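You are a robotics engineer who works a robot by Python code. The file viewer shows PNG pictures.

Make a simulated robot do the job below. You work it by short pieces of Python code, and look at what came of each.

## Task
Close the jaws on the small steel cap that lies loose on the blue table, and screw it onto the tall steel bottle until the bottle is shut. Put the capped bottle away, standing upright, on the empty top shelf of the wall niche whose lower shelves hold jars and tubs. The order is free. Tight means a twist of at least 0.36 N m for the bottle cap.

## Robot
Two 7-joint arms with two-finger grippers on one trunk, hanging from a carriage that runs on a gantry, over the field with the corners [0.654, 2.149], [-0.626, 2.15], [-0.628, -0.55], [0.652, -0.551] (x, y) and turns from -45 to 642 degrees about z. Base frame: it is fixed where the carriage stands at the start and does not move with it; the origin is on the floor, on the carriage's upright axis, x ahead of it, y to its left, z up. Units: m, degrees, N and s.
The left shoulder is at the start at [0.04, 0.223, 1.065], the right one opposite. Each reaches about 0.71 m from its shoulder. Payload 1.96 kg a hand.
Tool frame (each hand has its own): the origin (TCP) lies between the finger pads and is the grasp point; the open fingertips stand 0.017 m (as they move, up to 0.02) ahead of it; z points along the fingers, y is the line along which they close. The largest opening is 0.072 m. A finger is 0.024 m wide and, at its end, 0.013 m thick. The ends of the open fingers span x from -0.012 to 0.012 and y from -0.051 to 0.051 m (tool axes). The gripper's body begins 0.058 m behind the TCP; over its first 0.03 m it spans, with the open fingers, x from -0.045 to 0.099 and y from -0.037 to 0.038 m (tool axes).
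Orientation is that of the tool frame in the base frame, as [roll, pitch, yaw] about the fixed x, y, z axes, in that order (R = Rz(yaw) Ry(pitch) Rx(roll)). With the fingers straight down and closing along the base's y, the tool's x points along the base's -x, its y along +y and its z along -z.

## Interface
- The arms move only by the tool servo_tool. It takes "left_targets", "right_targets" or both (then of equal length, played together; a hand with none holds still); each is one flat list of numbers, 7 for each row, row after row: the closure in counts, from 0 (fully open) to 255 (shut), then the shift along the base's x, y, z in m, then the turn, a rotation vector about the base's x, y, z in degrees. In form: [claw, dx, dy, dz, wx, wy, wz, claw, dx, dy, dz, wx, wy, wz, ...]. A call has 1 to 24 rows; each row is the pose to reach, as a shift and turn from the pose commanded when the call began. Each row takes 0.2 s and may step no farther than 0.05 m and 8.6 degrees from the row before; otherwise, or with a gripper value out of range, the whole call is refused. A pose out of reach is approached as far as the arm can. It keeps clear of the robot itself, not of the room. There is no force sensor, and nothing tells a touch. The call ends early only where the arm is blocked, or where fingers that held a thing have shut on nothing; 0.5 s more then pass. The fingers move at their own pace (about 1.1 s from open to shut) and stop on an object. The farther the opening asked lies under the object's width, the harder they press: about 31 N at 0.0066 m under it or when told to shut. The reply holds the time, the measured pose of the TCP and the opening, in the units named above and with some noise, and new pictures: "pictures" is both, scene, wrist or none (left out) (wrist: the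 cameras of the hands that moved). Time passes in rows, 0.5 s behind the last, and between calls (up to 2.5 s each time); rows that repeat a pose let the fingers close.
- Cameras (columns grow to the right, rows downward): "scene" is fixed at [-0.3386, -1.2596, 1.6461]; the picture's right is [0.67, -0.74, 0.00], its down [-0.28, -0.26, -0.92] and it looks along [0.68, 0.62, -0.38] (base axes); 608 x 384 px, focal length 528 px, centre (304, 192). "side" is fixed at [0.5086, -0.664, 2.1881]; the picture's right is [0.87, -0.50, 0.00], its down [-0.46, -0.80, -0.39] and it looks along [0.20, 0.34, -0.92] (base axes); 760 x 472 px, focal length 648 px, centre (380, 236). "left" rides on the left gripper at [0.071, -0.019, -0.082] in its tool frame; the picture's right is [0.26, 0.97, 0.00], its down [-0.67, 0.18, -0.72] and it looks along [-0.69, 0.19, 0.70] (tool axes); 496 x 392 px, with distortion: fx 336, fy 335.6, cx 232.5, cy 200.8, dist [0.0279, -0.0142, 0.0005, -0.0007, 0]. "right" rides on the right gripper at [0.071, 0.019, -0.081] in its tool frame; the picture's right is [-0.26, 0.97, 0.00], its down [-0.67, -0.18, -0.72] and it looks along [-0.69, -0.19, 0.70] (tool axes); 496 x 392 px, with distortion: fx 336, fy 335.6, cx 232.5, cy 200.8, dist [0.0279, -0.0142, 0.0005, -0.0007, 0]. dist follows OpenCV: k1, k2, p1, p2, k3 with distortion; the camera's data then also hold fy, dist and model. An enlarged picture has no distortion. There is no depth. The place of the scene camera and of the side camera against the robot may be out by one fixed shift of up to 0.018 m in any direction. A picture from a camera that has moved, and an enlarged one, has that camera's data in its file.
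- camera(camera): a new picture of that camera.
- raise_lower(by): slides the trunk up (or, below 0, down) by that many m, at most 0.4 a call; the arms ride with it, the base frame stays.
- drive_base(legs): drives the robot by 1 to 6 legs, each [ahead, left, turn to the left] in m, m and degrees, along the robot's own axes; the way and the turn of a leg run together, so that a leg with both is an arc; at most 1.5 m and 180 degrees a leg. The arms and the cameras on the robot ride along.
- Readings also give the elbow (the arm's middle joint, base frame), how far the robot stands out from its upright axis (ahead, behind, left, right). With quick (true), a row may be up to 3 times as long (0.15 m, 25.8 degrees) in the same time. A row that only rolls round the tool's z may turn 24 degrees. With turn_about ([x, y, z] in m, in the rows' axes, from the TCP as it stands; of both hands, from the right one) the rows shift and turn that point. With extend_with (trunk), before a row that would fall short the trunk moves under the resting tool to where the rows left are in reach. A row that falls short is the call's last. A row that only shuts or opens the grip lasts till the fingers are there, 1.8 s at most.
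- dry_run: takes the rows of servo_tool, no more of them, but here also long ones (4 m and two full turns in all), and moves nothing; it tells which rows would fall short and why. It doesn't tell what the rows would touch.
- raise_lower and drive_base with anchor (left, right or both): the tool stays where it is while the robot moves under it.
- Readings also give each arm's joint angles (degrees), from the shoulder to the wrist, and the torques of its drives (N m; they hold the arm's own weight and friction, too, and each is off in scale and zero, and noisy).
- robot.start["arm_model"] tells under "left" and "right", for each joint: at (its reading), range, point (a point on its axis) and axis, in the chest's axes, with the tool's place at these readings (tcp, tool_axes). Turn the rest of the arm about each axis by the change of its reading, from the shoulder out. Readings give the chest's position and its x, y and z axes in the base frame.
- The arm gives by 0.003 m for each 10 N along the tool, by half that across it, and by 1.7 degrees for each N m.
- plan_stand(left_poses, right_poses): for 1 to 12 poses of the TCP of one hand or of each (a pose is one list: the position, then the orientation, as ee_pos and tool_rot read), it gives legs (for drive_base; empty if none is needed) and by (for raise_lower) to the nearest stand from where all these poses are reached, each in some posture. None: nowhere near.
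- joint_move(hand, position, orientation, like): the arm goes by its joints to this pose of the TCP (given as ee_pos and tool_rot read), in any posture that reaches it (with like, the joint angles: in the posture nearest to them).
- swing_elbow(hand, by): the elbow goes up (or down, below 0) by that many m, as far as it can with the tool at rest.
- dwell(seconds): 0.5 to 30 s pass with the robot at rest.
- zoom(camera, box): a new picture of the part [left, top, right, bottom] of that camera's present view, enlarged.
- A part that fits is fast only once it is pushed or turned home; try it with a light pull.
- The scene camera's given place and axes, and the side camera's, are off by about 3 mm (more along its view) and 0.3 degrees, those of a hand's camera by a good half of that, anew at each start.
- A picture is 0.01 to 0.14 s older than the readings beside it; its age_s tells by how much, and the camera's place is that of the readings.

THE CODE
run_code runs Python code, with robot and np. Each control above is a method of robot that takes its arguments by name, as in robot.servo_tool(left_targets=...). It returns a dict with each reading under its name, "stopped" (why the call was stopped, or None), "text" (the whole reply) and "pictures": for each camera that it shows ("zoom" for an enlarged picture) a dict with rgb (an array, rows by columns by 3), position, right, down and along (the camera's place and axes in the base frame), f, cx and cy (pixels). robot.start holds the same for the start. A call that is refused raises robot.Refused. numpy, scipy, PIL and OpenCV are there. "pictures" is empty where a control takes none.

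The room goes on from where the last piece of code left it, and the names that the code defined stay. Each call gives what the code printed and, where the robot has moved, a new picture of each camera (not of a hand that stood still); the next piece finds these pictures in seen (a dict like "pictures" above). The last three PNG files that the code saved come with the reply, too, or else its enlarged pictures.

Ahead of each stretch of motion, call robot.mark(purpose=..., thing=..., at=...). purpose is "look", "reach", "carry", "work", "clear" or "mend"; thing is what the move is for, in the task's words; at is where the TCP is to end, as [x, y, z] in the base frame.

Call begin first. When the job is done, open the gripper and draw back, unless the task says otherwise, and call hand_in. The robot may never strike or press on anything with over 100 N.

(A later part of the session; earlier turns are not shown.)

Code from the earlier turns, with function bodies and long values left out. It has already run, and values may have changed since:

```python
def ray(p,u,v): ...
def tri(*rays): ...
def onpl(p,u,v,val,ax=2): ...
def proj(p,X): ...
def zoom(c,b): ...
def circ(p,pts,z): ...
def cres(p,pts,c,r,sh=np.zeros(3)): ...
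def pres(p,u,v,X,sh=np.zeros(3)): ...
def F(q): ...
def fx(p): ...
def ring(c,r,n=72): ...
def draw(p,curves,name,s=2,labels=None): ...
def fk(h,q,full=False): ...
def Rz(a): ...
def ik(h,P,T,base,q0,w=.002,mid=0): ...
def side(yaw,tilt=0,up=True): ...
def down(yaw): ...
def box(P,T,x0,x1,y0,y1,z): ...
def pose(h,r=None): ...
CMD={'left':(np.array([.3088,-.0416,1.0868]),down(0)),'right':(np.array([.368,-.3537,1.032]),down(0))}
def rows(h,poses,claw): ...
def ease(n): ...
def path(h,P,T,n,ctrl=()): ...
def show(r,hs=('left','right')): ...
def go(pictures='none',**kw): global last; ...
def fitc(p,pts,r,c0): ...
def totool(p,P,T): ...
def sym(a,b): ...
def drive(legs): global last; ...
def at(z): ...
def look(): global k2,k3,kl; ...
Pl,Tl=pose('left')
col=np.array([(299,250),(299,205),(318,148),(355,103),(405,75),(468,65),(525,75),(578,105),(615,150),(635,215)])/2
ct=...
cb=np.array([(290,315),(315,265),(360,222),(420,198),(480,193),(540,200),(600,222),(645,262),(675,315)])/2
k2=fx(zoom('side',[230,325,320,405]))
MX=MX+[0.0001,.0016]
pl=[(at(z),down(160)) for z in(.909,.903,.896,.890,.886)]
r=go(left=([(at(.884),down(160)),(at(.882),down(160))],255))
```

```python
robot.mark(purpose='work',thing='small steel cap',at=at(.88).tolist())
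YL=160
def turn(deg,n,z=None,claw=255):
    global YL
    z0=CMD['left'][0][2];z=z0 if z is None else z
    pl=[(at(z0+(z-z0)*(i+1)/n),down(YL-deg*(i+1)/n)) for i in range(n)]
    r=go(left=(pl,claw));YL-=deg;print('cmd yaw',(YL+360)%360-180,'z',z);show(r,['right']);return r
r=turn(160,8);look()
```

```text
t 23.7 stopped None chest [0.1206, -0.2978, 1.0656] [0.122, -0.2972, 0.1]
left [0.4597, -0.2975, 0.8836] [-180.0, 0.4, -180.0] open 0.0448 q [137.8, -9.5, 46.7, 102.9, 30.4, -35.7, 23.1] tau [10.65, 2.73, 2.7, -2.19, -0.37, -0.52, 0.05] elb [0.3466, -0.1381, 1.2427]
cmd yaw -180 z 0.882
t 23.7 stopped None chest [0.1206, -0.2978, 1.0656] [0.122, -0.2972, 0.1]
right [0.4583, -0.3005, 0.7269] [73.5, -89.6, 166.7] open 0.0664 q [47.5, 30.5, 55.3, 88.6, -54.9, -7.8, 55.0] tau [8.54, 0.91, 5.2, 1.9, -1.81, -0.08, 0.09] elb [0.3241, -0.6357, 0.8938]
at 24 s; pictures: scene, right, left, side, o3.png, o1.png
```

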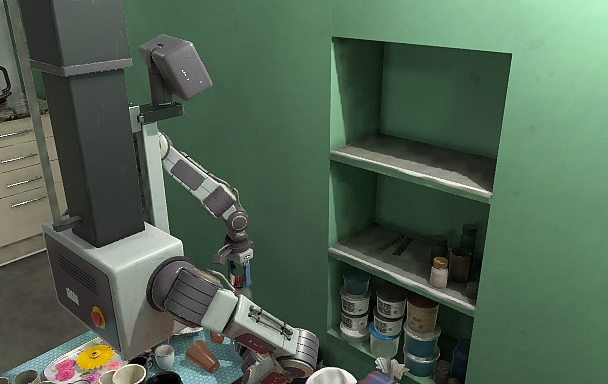

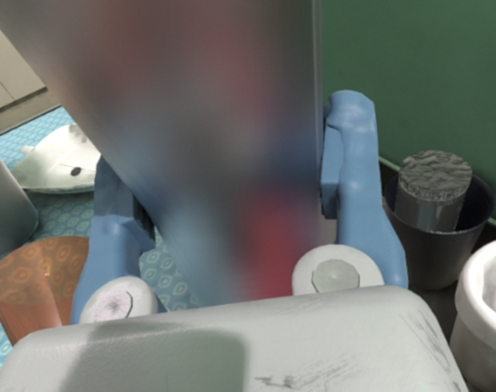

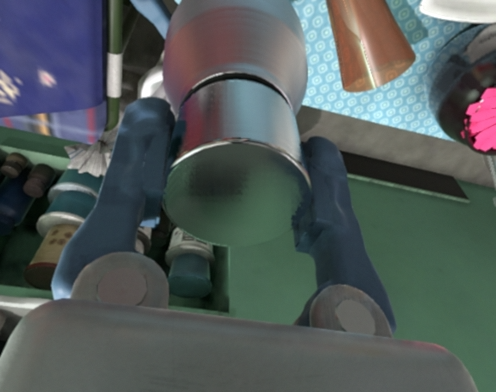

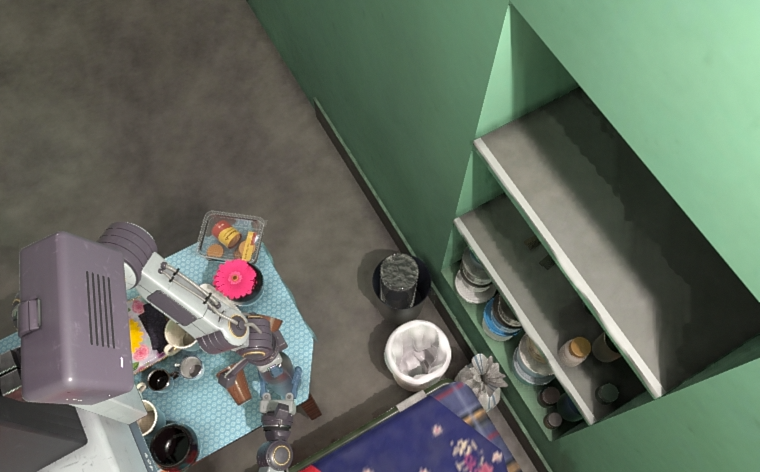

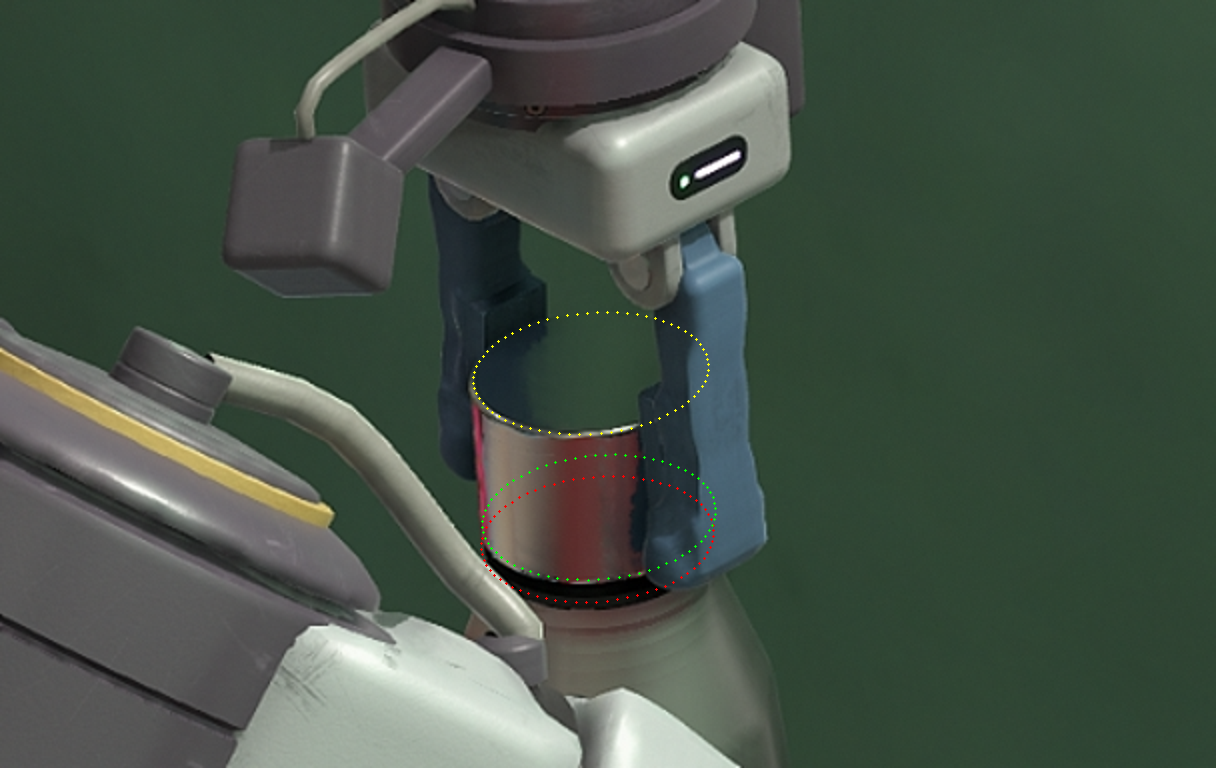

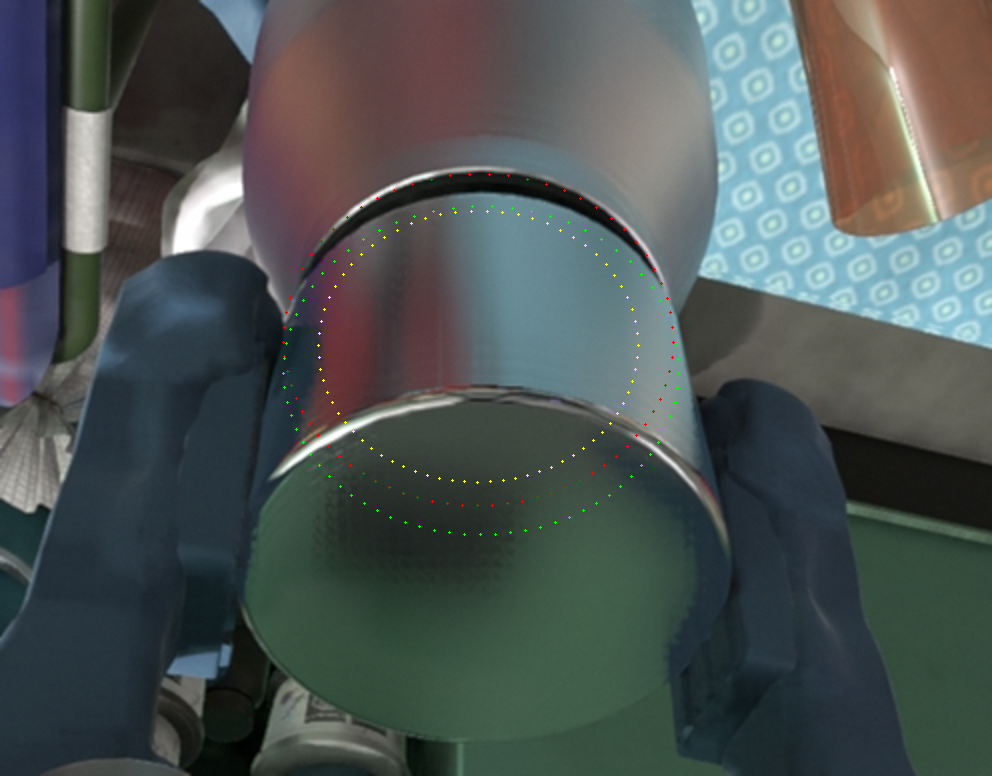

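```python
try:r=turn(100,5,z=.8805)
except robot.Refused as e:
    print(e);r=turn(100,12,z=.8805)
look()
```

```text
t 25.3 stopped None chest [0.1206, -0.2977, 1.0658] [0.1221, -0.2972, 0.1]
left [0.4592, -0.299, 0.8829] [179.8, 0.1, 80.1] open 0.0448 q [143.0, -14.8, 39.0, 103.7, 16.1, -37.4, -70.5] tau [10.92, 3.76, 1.15, -2.89, -0.14, -0.34, -0.04] elb [0.3262, -0.1562, 1.2505]
cmd yaw 80 z 0.8805
t 25.3 stopped None chest [0.1206, -0.2977, 1.0658] [0.1221, -0.2972, 0.1]
right [0.4576, -0.3002, 0.7278] [87.5, -90.0, 152.6] open 0.0664 q [47.5, 30.5, 55.4, 88.5, -54.7, -7.7, 55.2] tau [9.13, 1.74, 4.79, 2.6, -1.77, -0.22, -0.07] elb [0.3241, -0.6357, 0.8938]
at 25 s; pictures: scene, right, left, side, o3.png, o1.png
```

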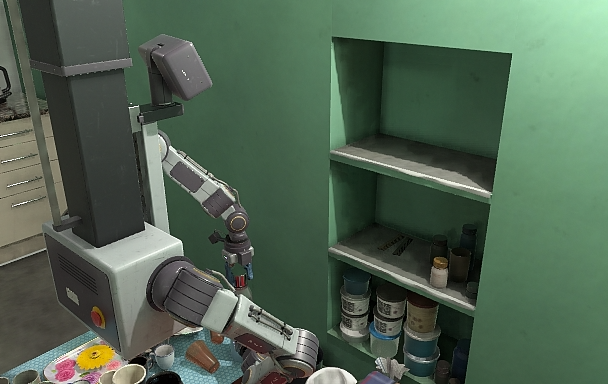

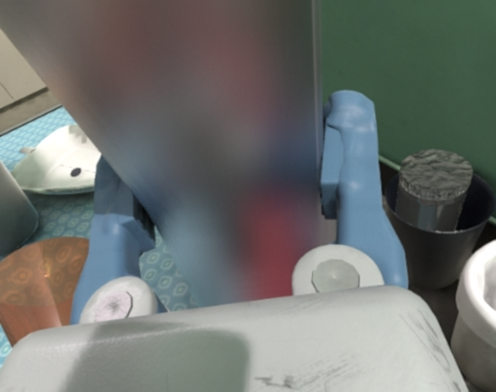

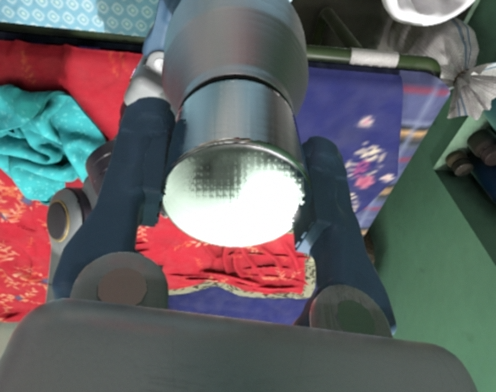

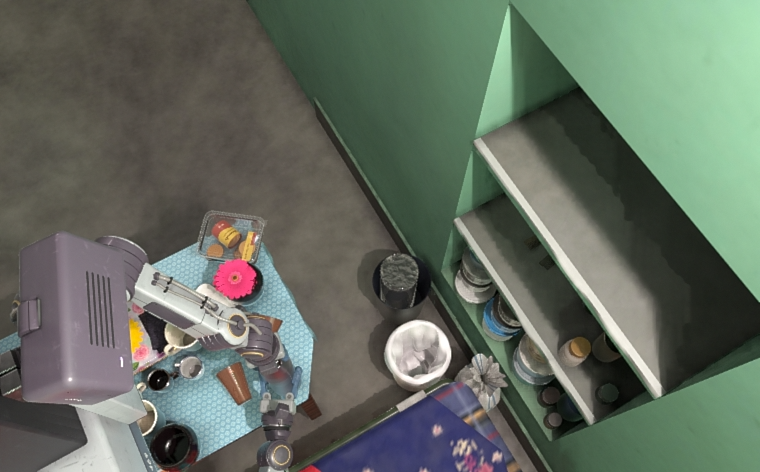

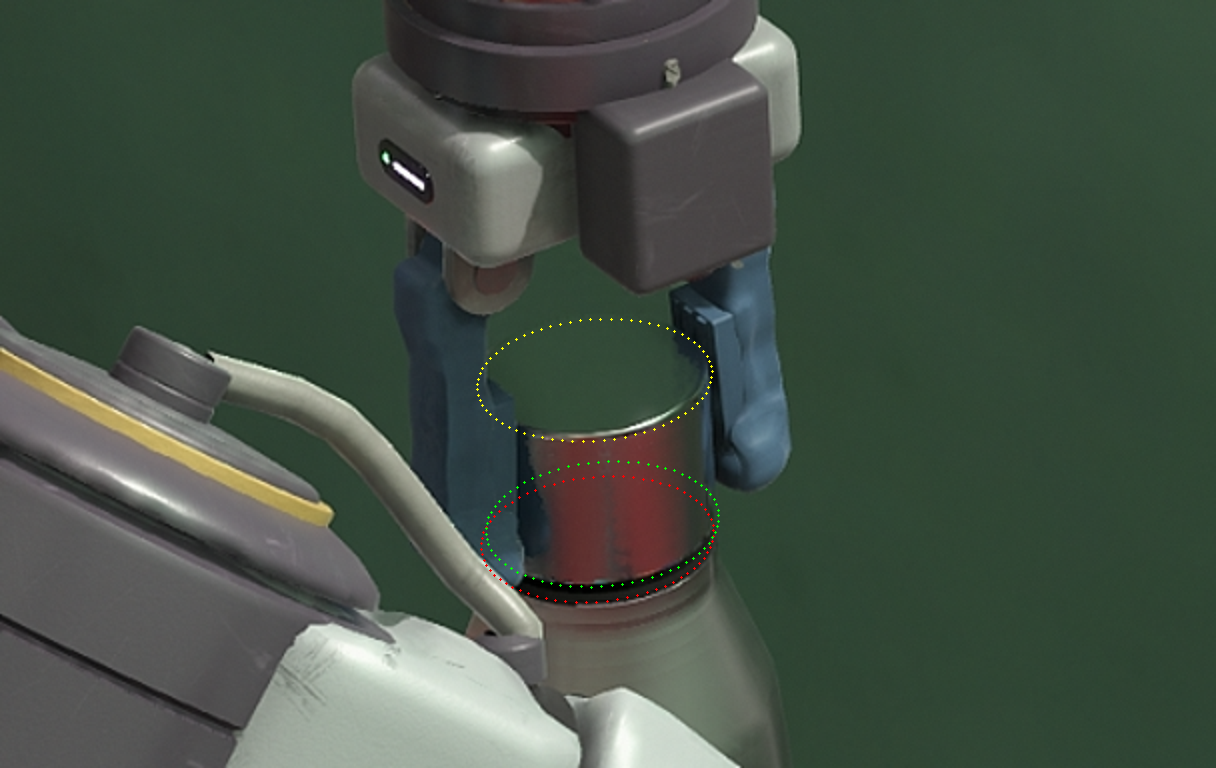

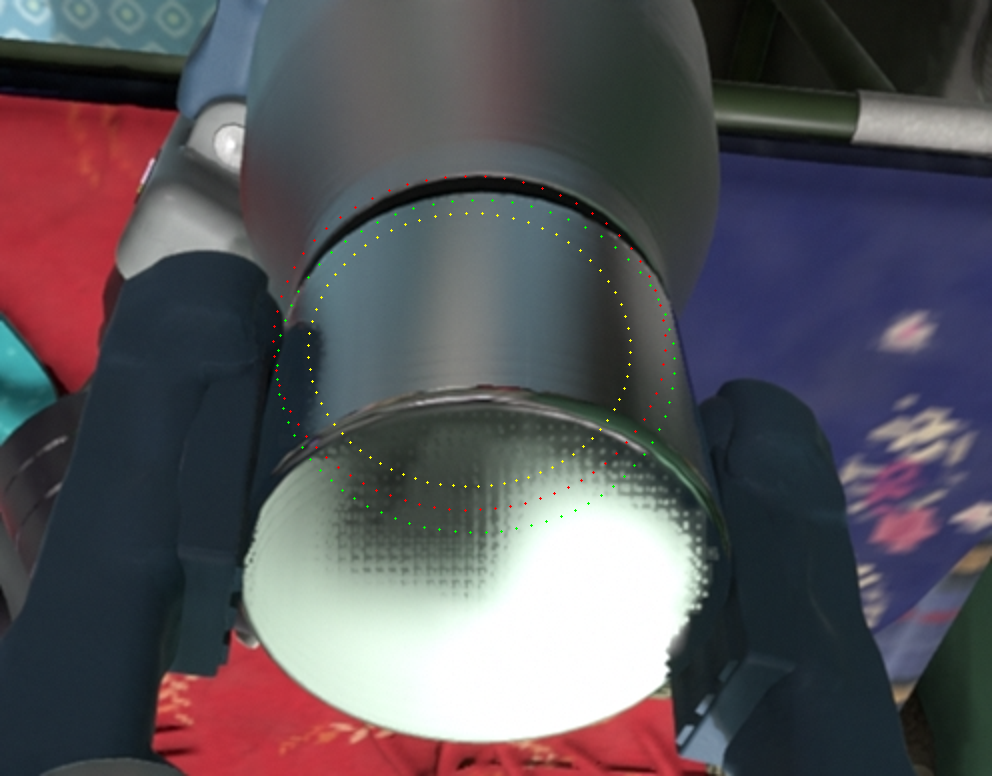

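```python
r=turn(50,3,z=.8803)
if abs(r['left_joint torques'][6])<.2 and not r['stopped']:
    r=turn(48,3,z=.8800)
print([l for l in r['text'].split('\n') if 'allow' in l])
look()
```

```text
t 26.5 stopped None chest [0.1205, -0.2977, 1.0651] [0.1221, -0.2972, 0.1]
left [0.4585, -0.2975, 0.883] [179.9, 0.0, 30.2] open 0.0448 q [142.7, -14.3, 39.4, 103.8, 16.9, -37.4, -120.8] tau [11.45, 4.18, 0.61, -3.31, 0.1, 0.04, -0.04] elb [0.3249, -0.1538, 1.249]
cmd yaw 30 z 0.8803
t 26.5 stopped None chest [0.1205, -0.2977, 1.0651] [0.1221, -0.2972, 0.1]
right [0.4578, -0.3002, 0.7278] [-87.5, -89.9, -32.7] open 0.0664 q [47.6, 30.6, 55.4, 88.7, -54.7, -7.6, 55.3] tau [8.66, 1.0, 4.55, 2.81, -1.82, -0.38, -0.12] elb [0.3254, -0.6345, 0.8942]
t 27.7 stopped None chest [0.1213, -0.2977, 1.0633] [0.1221, -0.2971, 0.1]
left [0.4584, -0.297, 0.8825] [-179.9, 0.0, -17.8] open 0.0448 q [144.7, -16.7, 36.5, 104.0, 11.4, -37.8, -166.2] tau [10.25, 4.55, 1.51, -4.28, -0.22, 0.29, -0.05] elb [0.318, -0.1689, 1.2496]
cmd yaw -18 z 0.88
t 27.7 stopped None chest [0.1213, -0.2977, 1.0633] [0.1221, -0.2971, 0.1]
right [0.4579, -0.3006, 0.7278] [-38.8, -89.8, -81.2] open 0.0664 q [47.5, 30.6, 55.5, 88.6, -54.8, -7.8, 55.4] tau [7.8, 0.03, 4.83, 2.84, -1.71, -0.7, -0.16] elb [0.3251, -0.6354, 0.8949]
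["left joints allow a turn about the tool's z of: [0.0, -360.0]"]
at 28 s; pictures: scene, right, left, side, o3.png, o1.png
```

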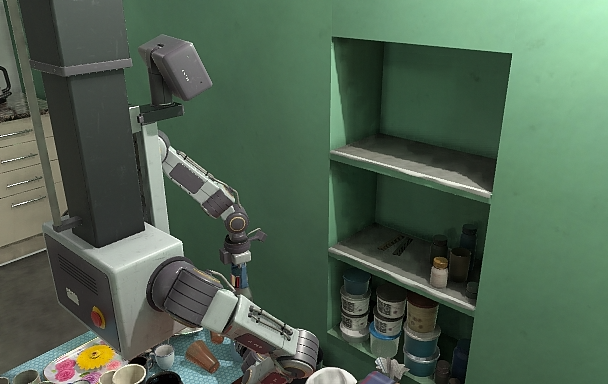

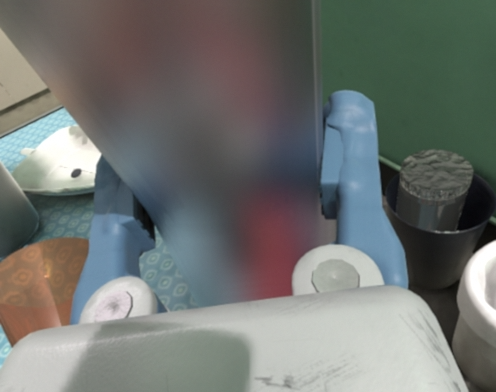

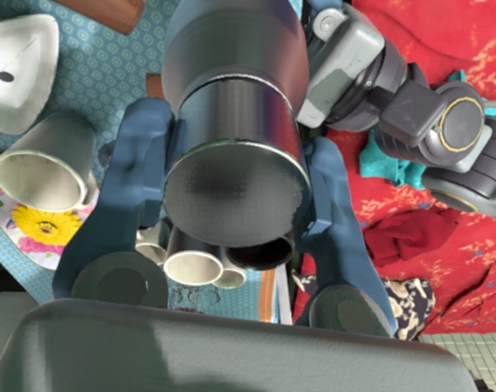

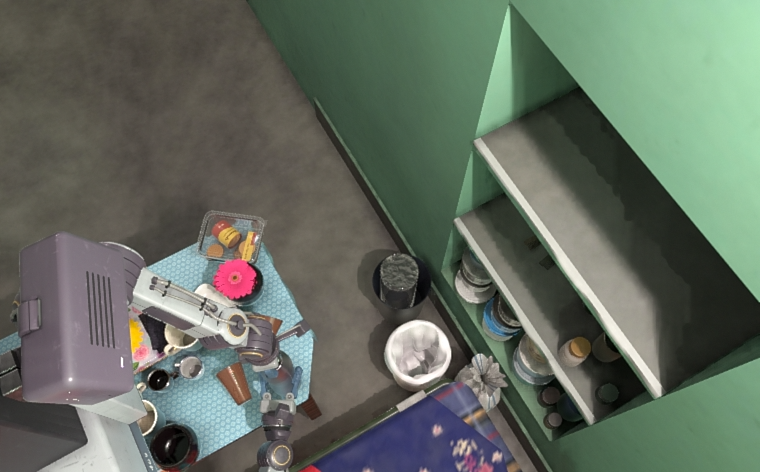

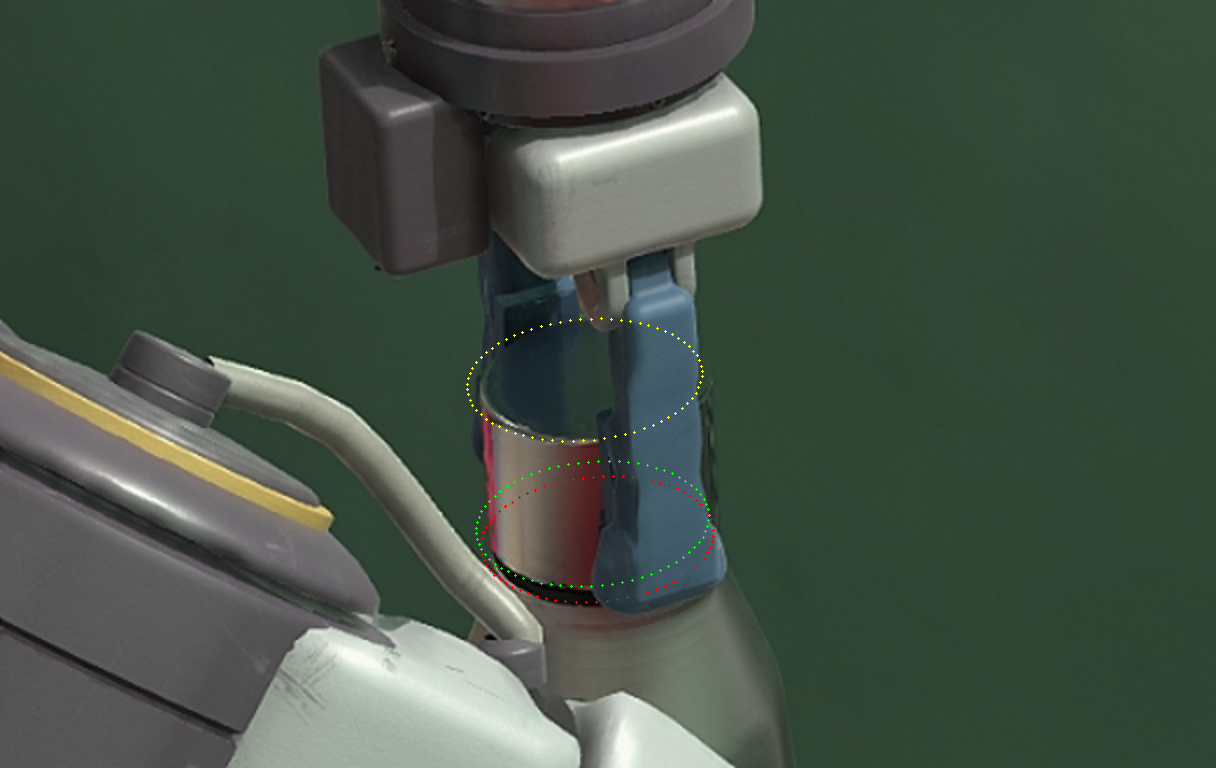

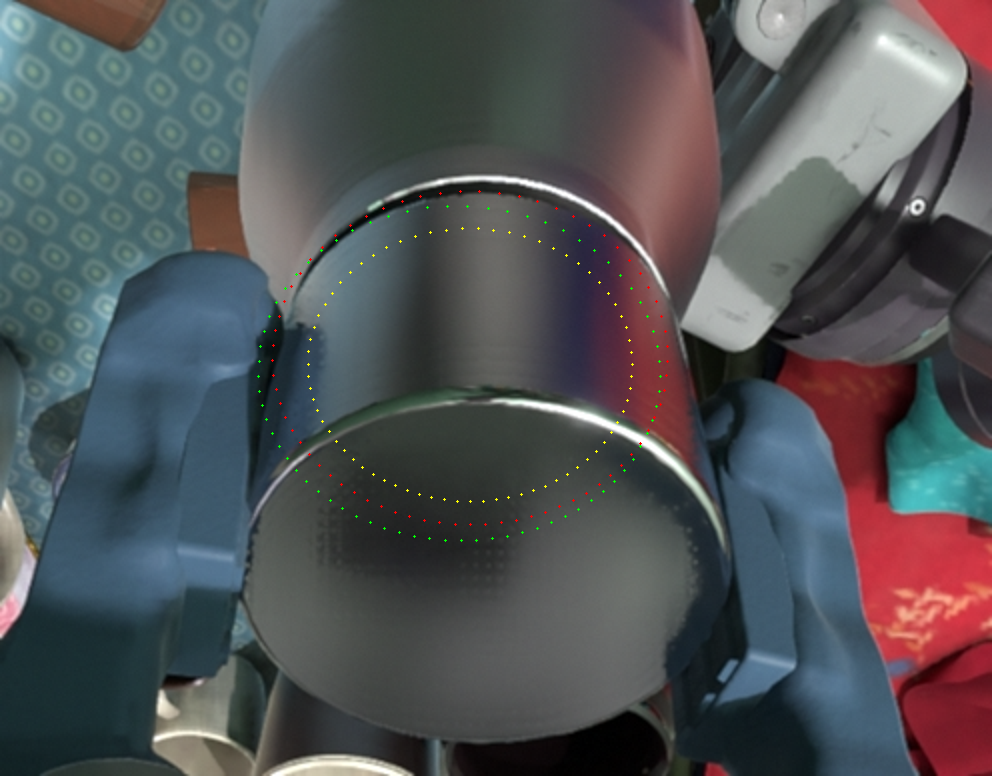

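```python
robot.mark(purpose='work',thing='small steel cap',at=at(.882).tolist())
BK=290;n=13;dz=.0022
rw=[35,0,0,0,0,0,0]
for i in range(n):rw+=[35,0,0,dz*(i+1)/n,0,0,BK*(i+1)/n]
rw+=[255,0,0,dz,0,0,BK]
d=robot.dry_run(left_targets=rw)['text'];print(d)
if d.startswith('every'):
    r=robot.servo_tool(left_targets=rw);last=r;show(r);YL+=BK;CMD['left']=(at(.88+dz),down(YL));look()
```

```text
every row is in reach
t 32.5 stopped None chest [0.1202, -0.2993, 1.0658] [0.1221, -0.2972, 0.1]
left [0.4582, -0.2975, 0.8808] [-179.8, 0.0, -87.9] open 0.0452 q [116.2, 0.6, 72.0, 97.1, 69.3, -23.8, 98.5] tau [15.88, 2.26, 4.95, -3.06, -0.06, -0.22, 0.0] elb [0.3971, -0.1002, 1.1718]
right [0.4573, -0.3006, 0.7279] [35.5, -89.8, -155.4] open 0.0664 q [47.4, 30.5, 55.4, 88.3, -54.9, -8.0, 55.3] tau [8.33, 1.13, 4.63, 2.47, -1.61, -0.22, -0.04] elb [0.324, -0.6334, 0.8947]
at 33 s; pictures: scene, right, left, side, o3.png, o1.png
```

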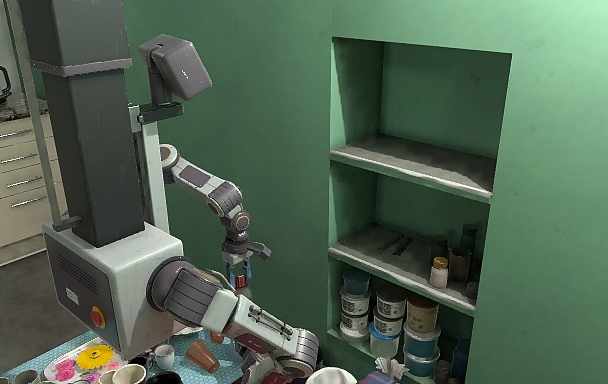

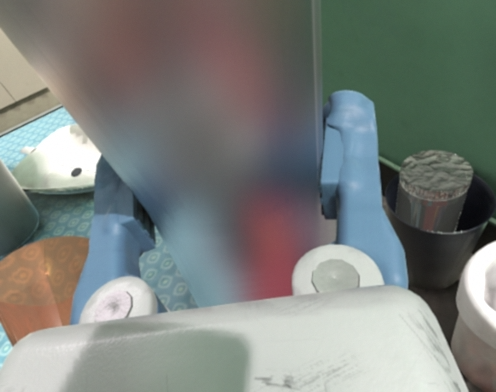

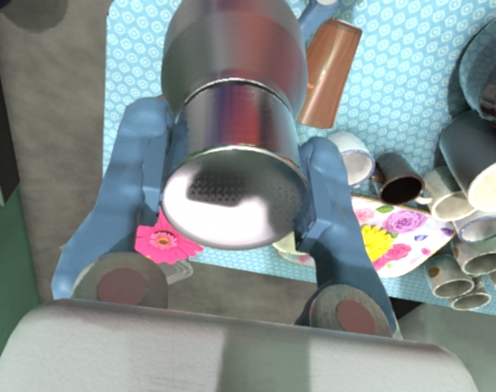

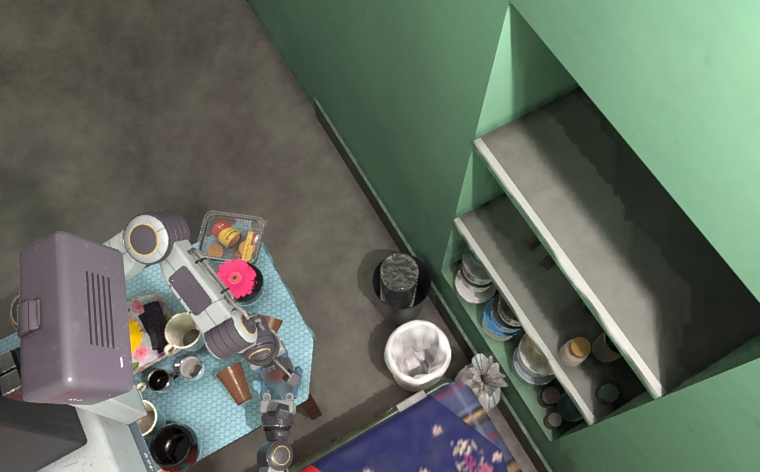

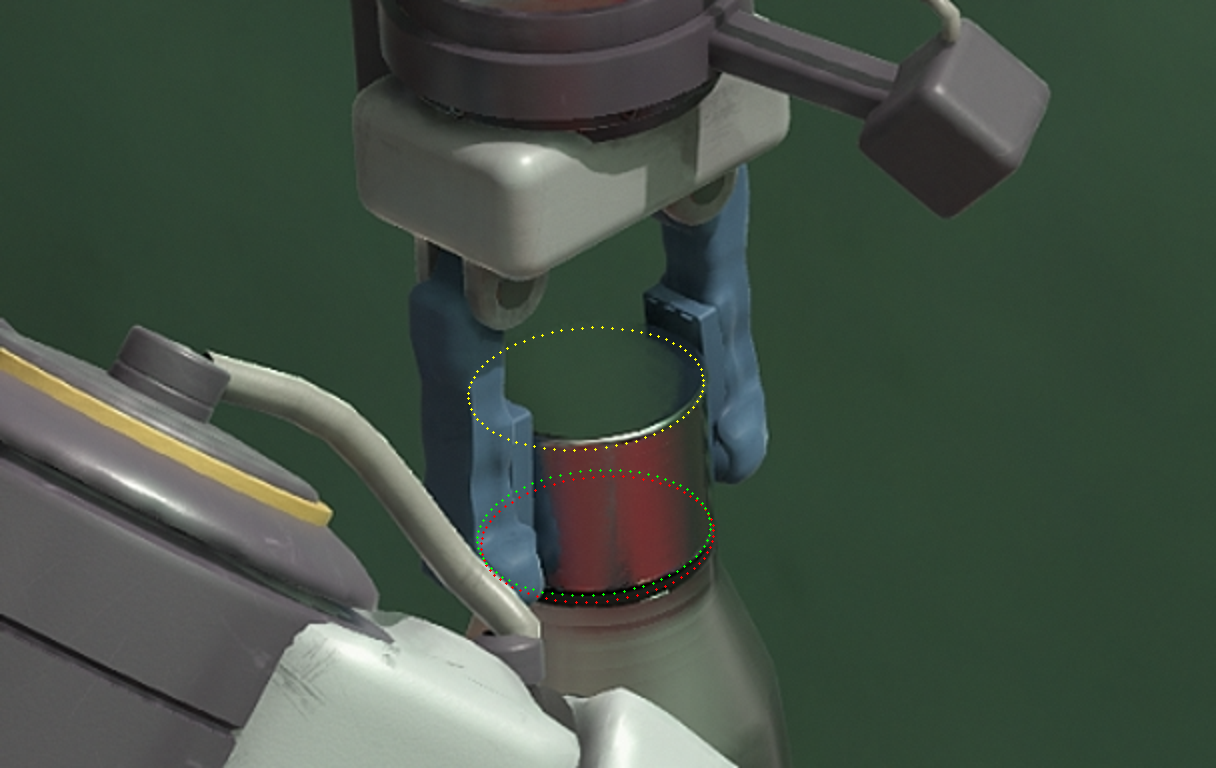

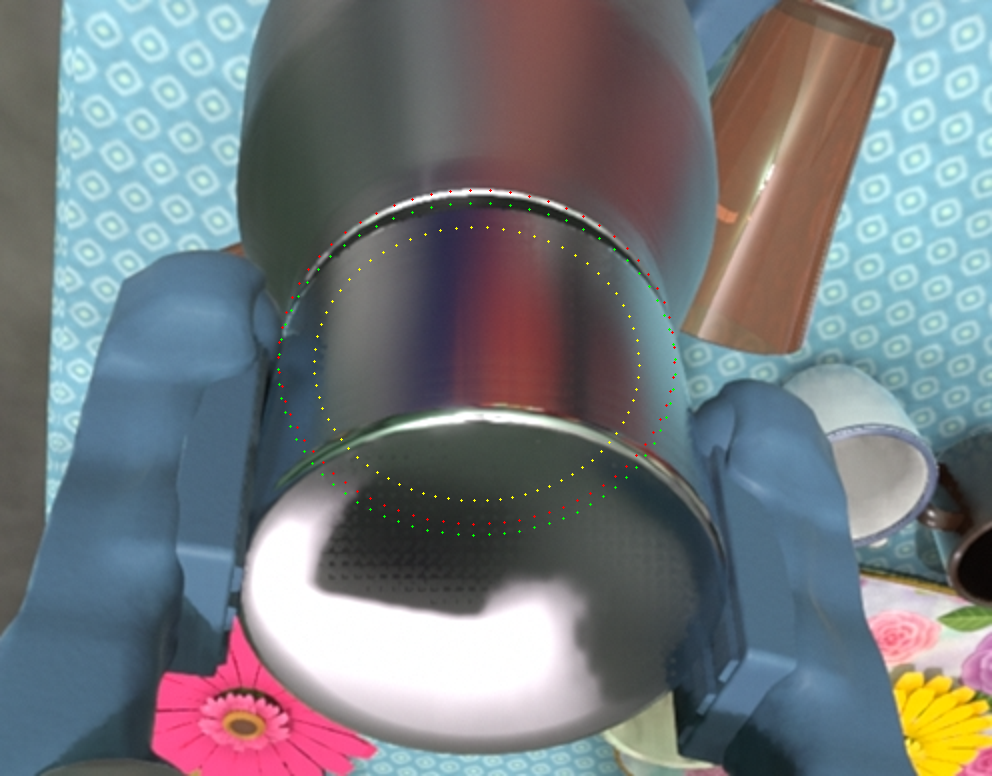

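```python
def brief(r):print('   yaw err',round(((r['left_tool_rot'][2]-(YL+180))+180)%360-180,1),'tau7',r['left_joint torques'][6],'z',r['left_ee_pos'][2],'q7',r['left_joint angles'][6],'openings',r['left_opening'],r['right_opening'])
import io,contextlib
tot=0
for st in(40,40,30,30,30,30,30,30):
    with contextlib.redirect_stdout(io.StringIO()):r=turn(st,2,z=CMD['left'][0][2]-.004*st/360-(.001 if tot==0 else 0))
    tot+=st;print(tot,r['stopped'],r['left_joint torques'],r['right_joint torques']);brief(r)
    if abs(r['left_joint torques'][6])>.18 or r['stopped'] or abs(r['right_opening']-.0664)>.0012:break
look()
```

```text
40 None [13.41, 1.74, 4.33, -2.91, -0.34, -0.65, -0.04] [8.9, 1.37, 4.72, 2.47, -1.46, 0.0, 0.08]
   yaw err -0.1 tau7 -0.04 z 0.8804 q7 61.5 openings 0.0452 0.0664
80 None [14.16, 2.43, 4.08, -1.93, -0.46, -0.95, -0.35] [8.44, 1.56, 4.88, 2.58, -1.51, -0.16, 0.08]
   yaw err 0.7 tau7 -0.35 z 0.8819 q7 25.5 openings 0.0452 0.0664
at 35 s; pictures: scene, right, left, side, o3.png, o1.png
```

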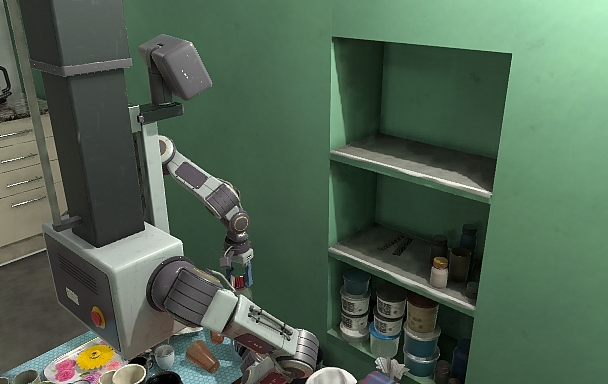

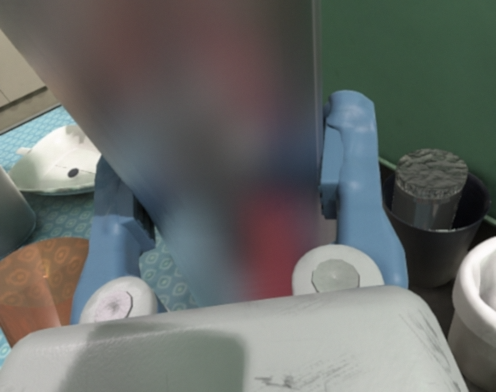

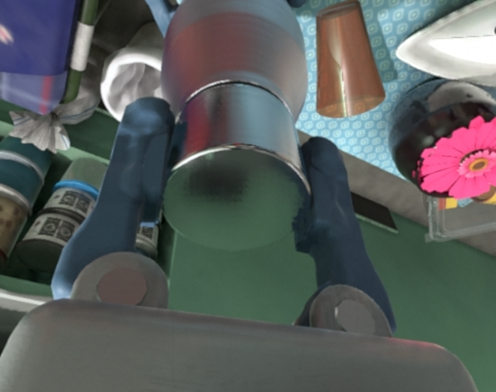

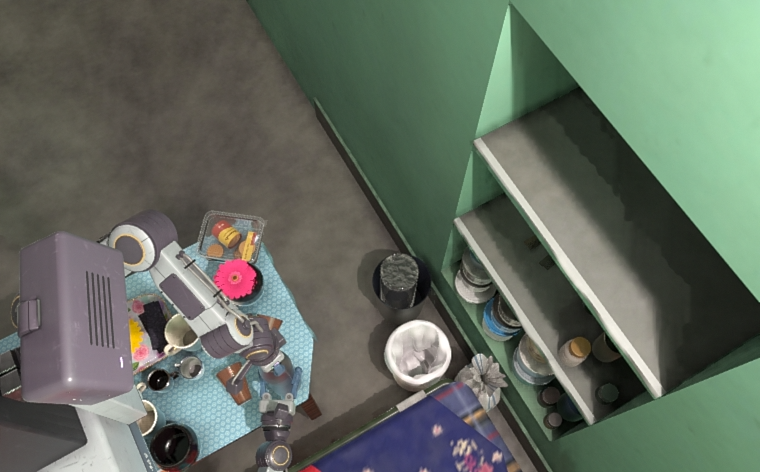

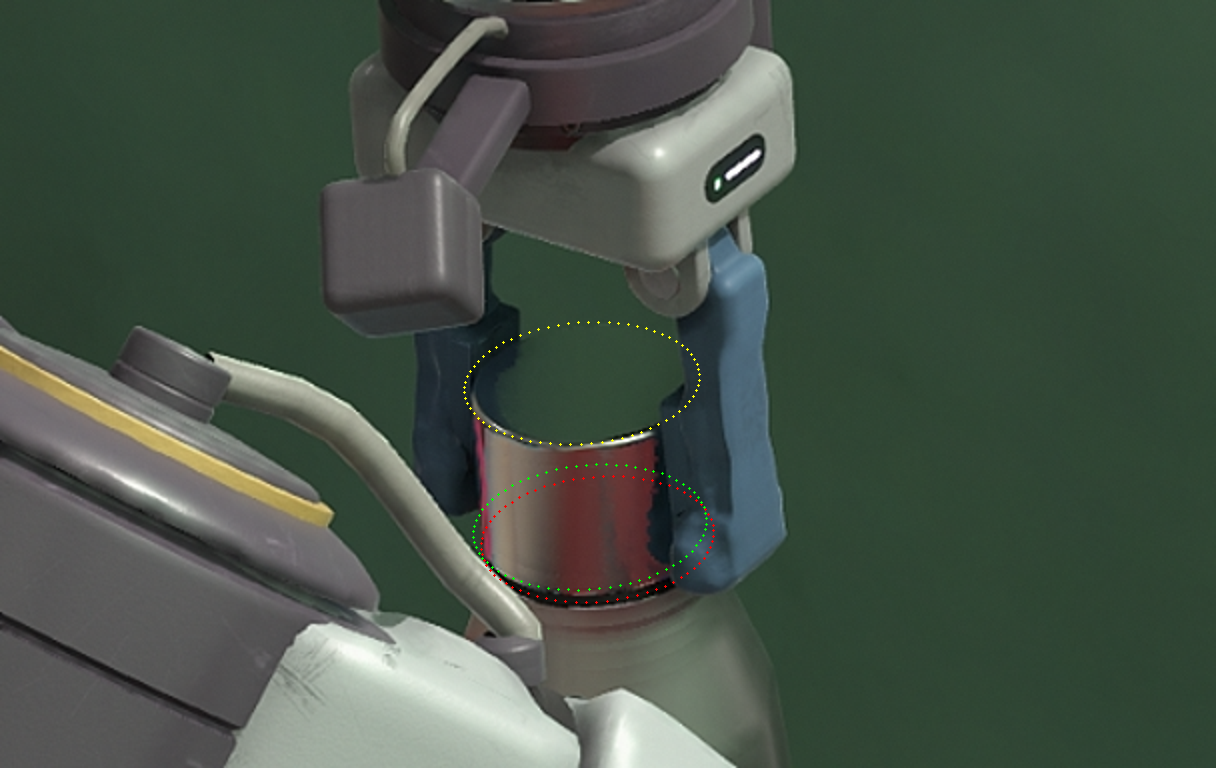

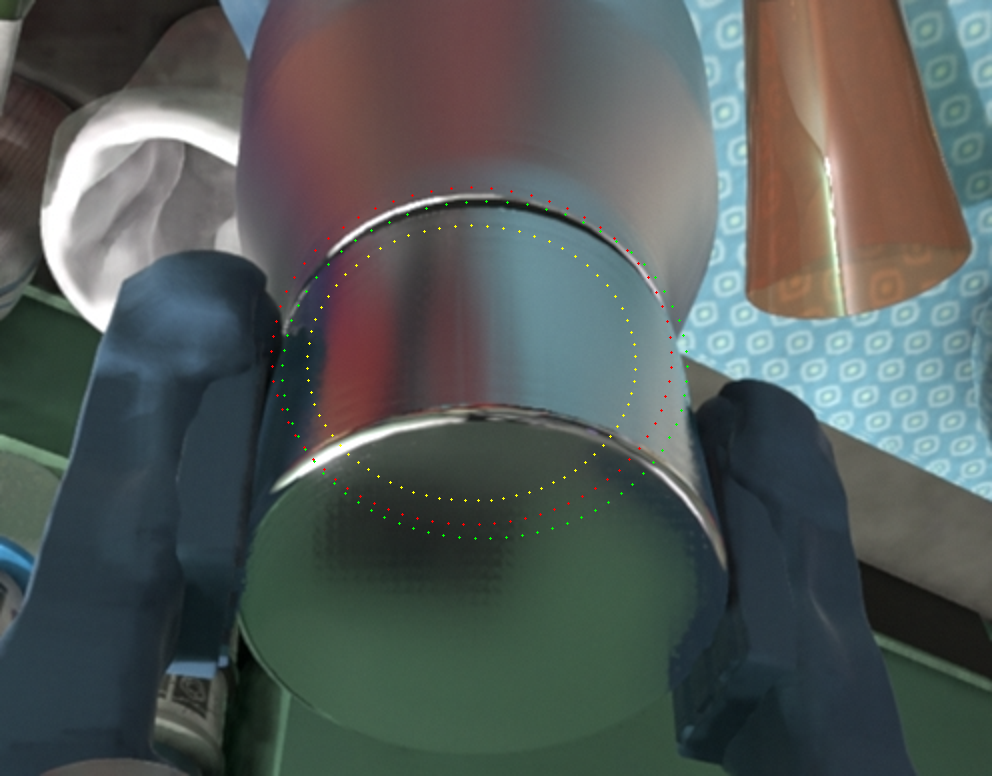

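```python
for st in(6,6,6):
    with contextlib.redirect_stdout(io.StringIO()):r=turn(st,1)
    tot+=st;print(tot,r['stopped'],r['left_joint torques'],r['right_joint torques'],r['right_ee_pos']);brief(r)
    if abs(r['left_joint torques'][6])>.58 or r['stopped'] or abs(r['right_opening']-.0664)>.0012:break
look();k2=fx(zoom('side',[230,325,320,405]));draw(k2,[ring(at(.79),.0355)],'o2.png')
```

```text
86 None [14.11, 2.01, 4.09, -2.23, -0.51, -0.61, -0.44] [8.59, 0.72, 4.92, 2.3, -1.44, -0.45, 0.0] [0.4578, -0.3002, 0.7276]
   yaw err 0.9 tau7 -0.44 z 0.8813 q7 20.3 openings 0.0452 0.0664
92 None [15.02, 2.34, 4.58, -2.14, -0.65, -1.02, -0.49] [8.76, 0.78, 4.99, 2.49, -1.42, -0.31, 0.12] [0.4576, -0.3001, 0.7277]
   yaw err 1.2 tau7 -0.49 z 0.8813 q7 15.2 openings 0.0452 0.0664
98 None [13.89, 2.88, 5.12, -2.66, -0.68, -0.73, -0.7] [8.36, 0.3, 4.64, 1.89, -0.98, -0.57, 0.02] [0.4584, -0.3019, 0.7279]
   yaw err 1.5 tau7 -0.7 z 0.8813 q7 9.2 openings 0.0452 0.0664
at 37 s; pictures: scene, right, left, side, o3.png, o1.png, o2.png
```

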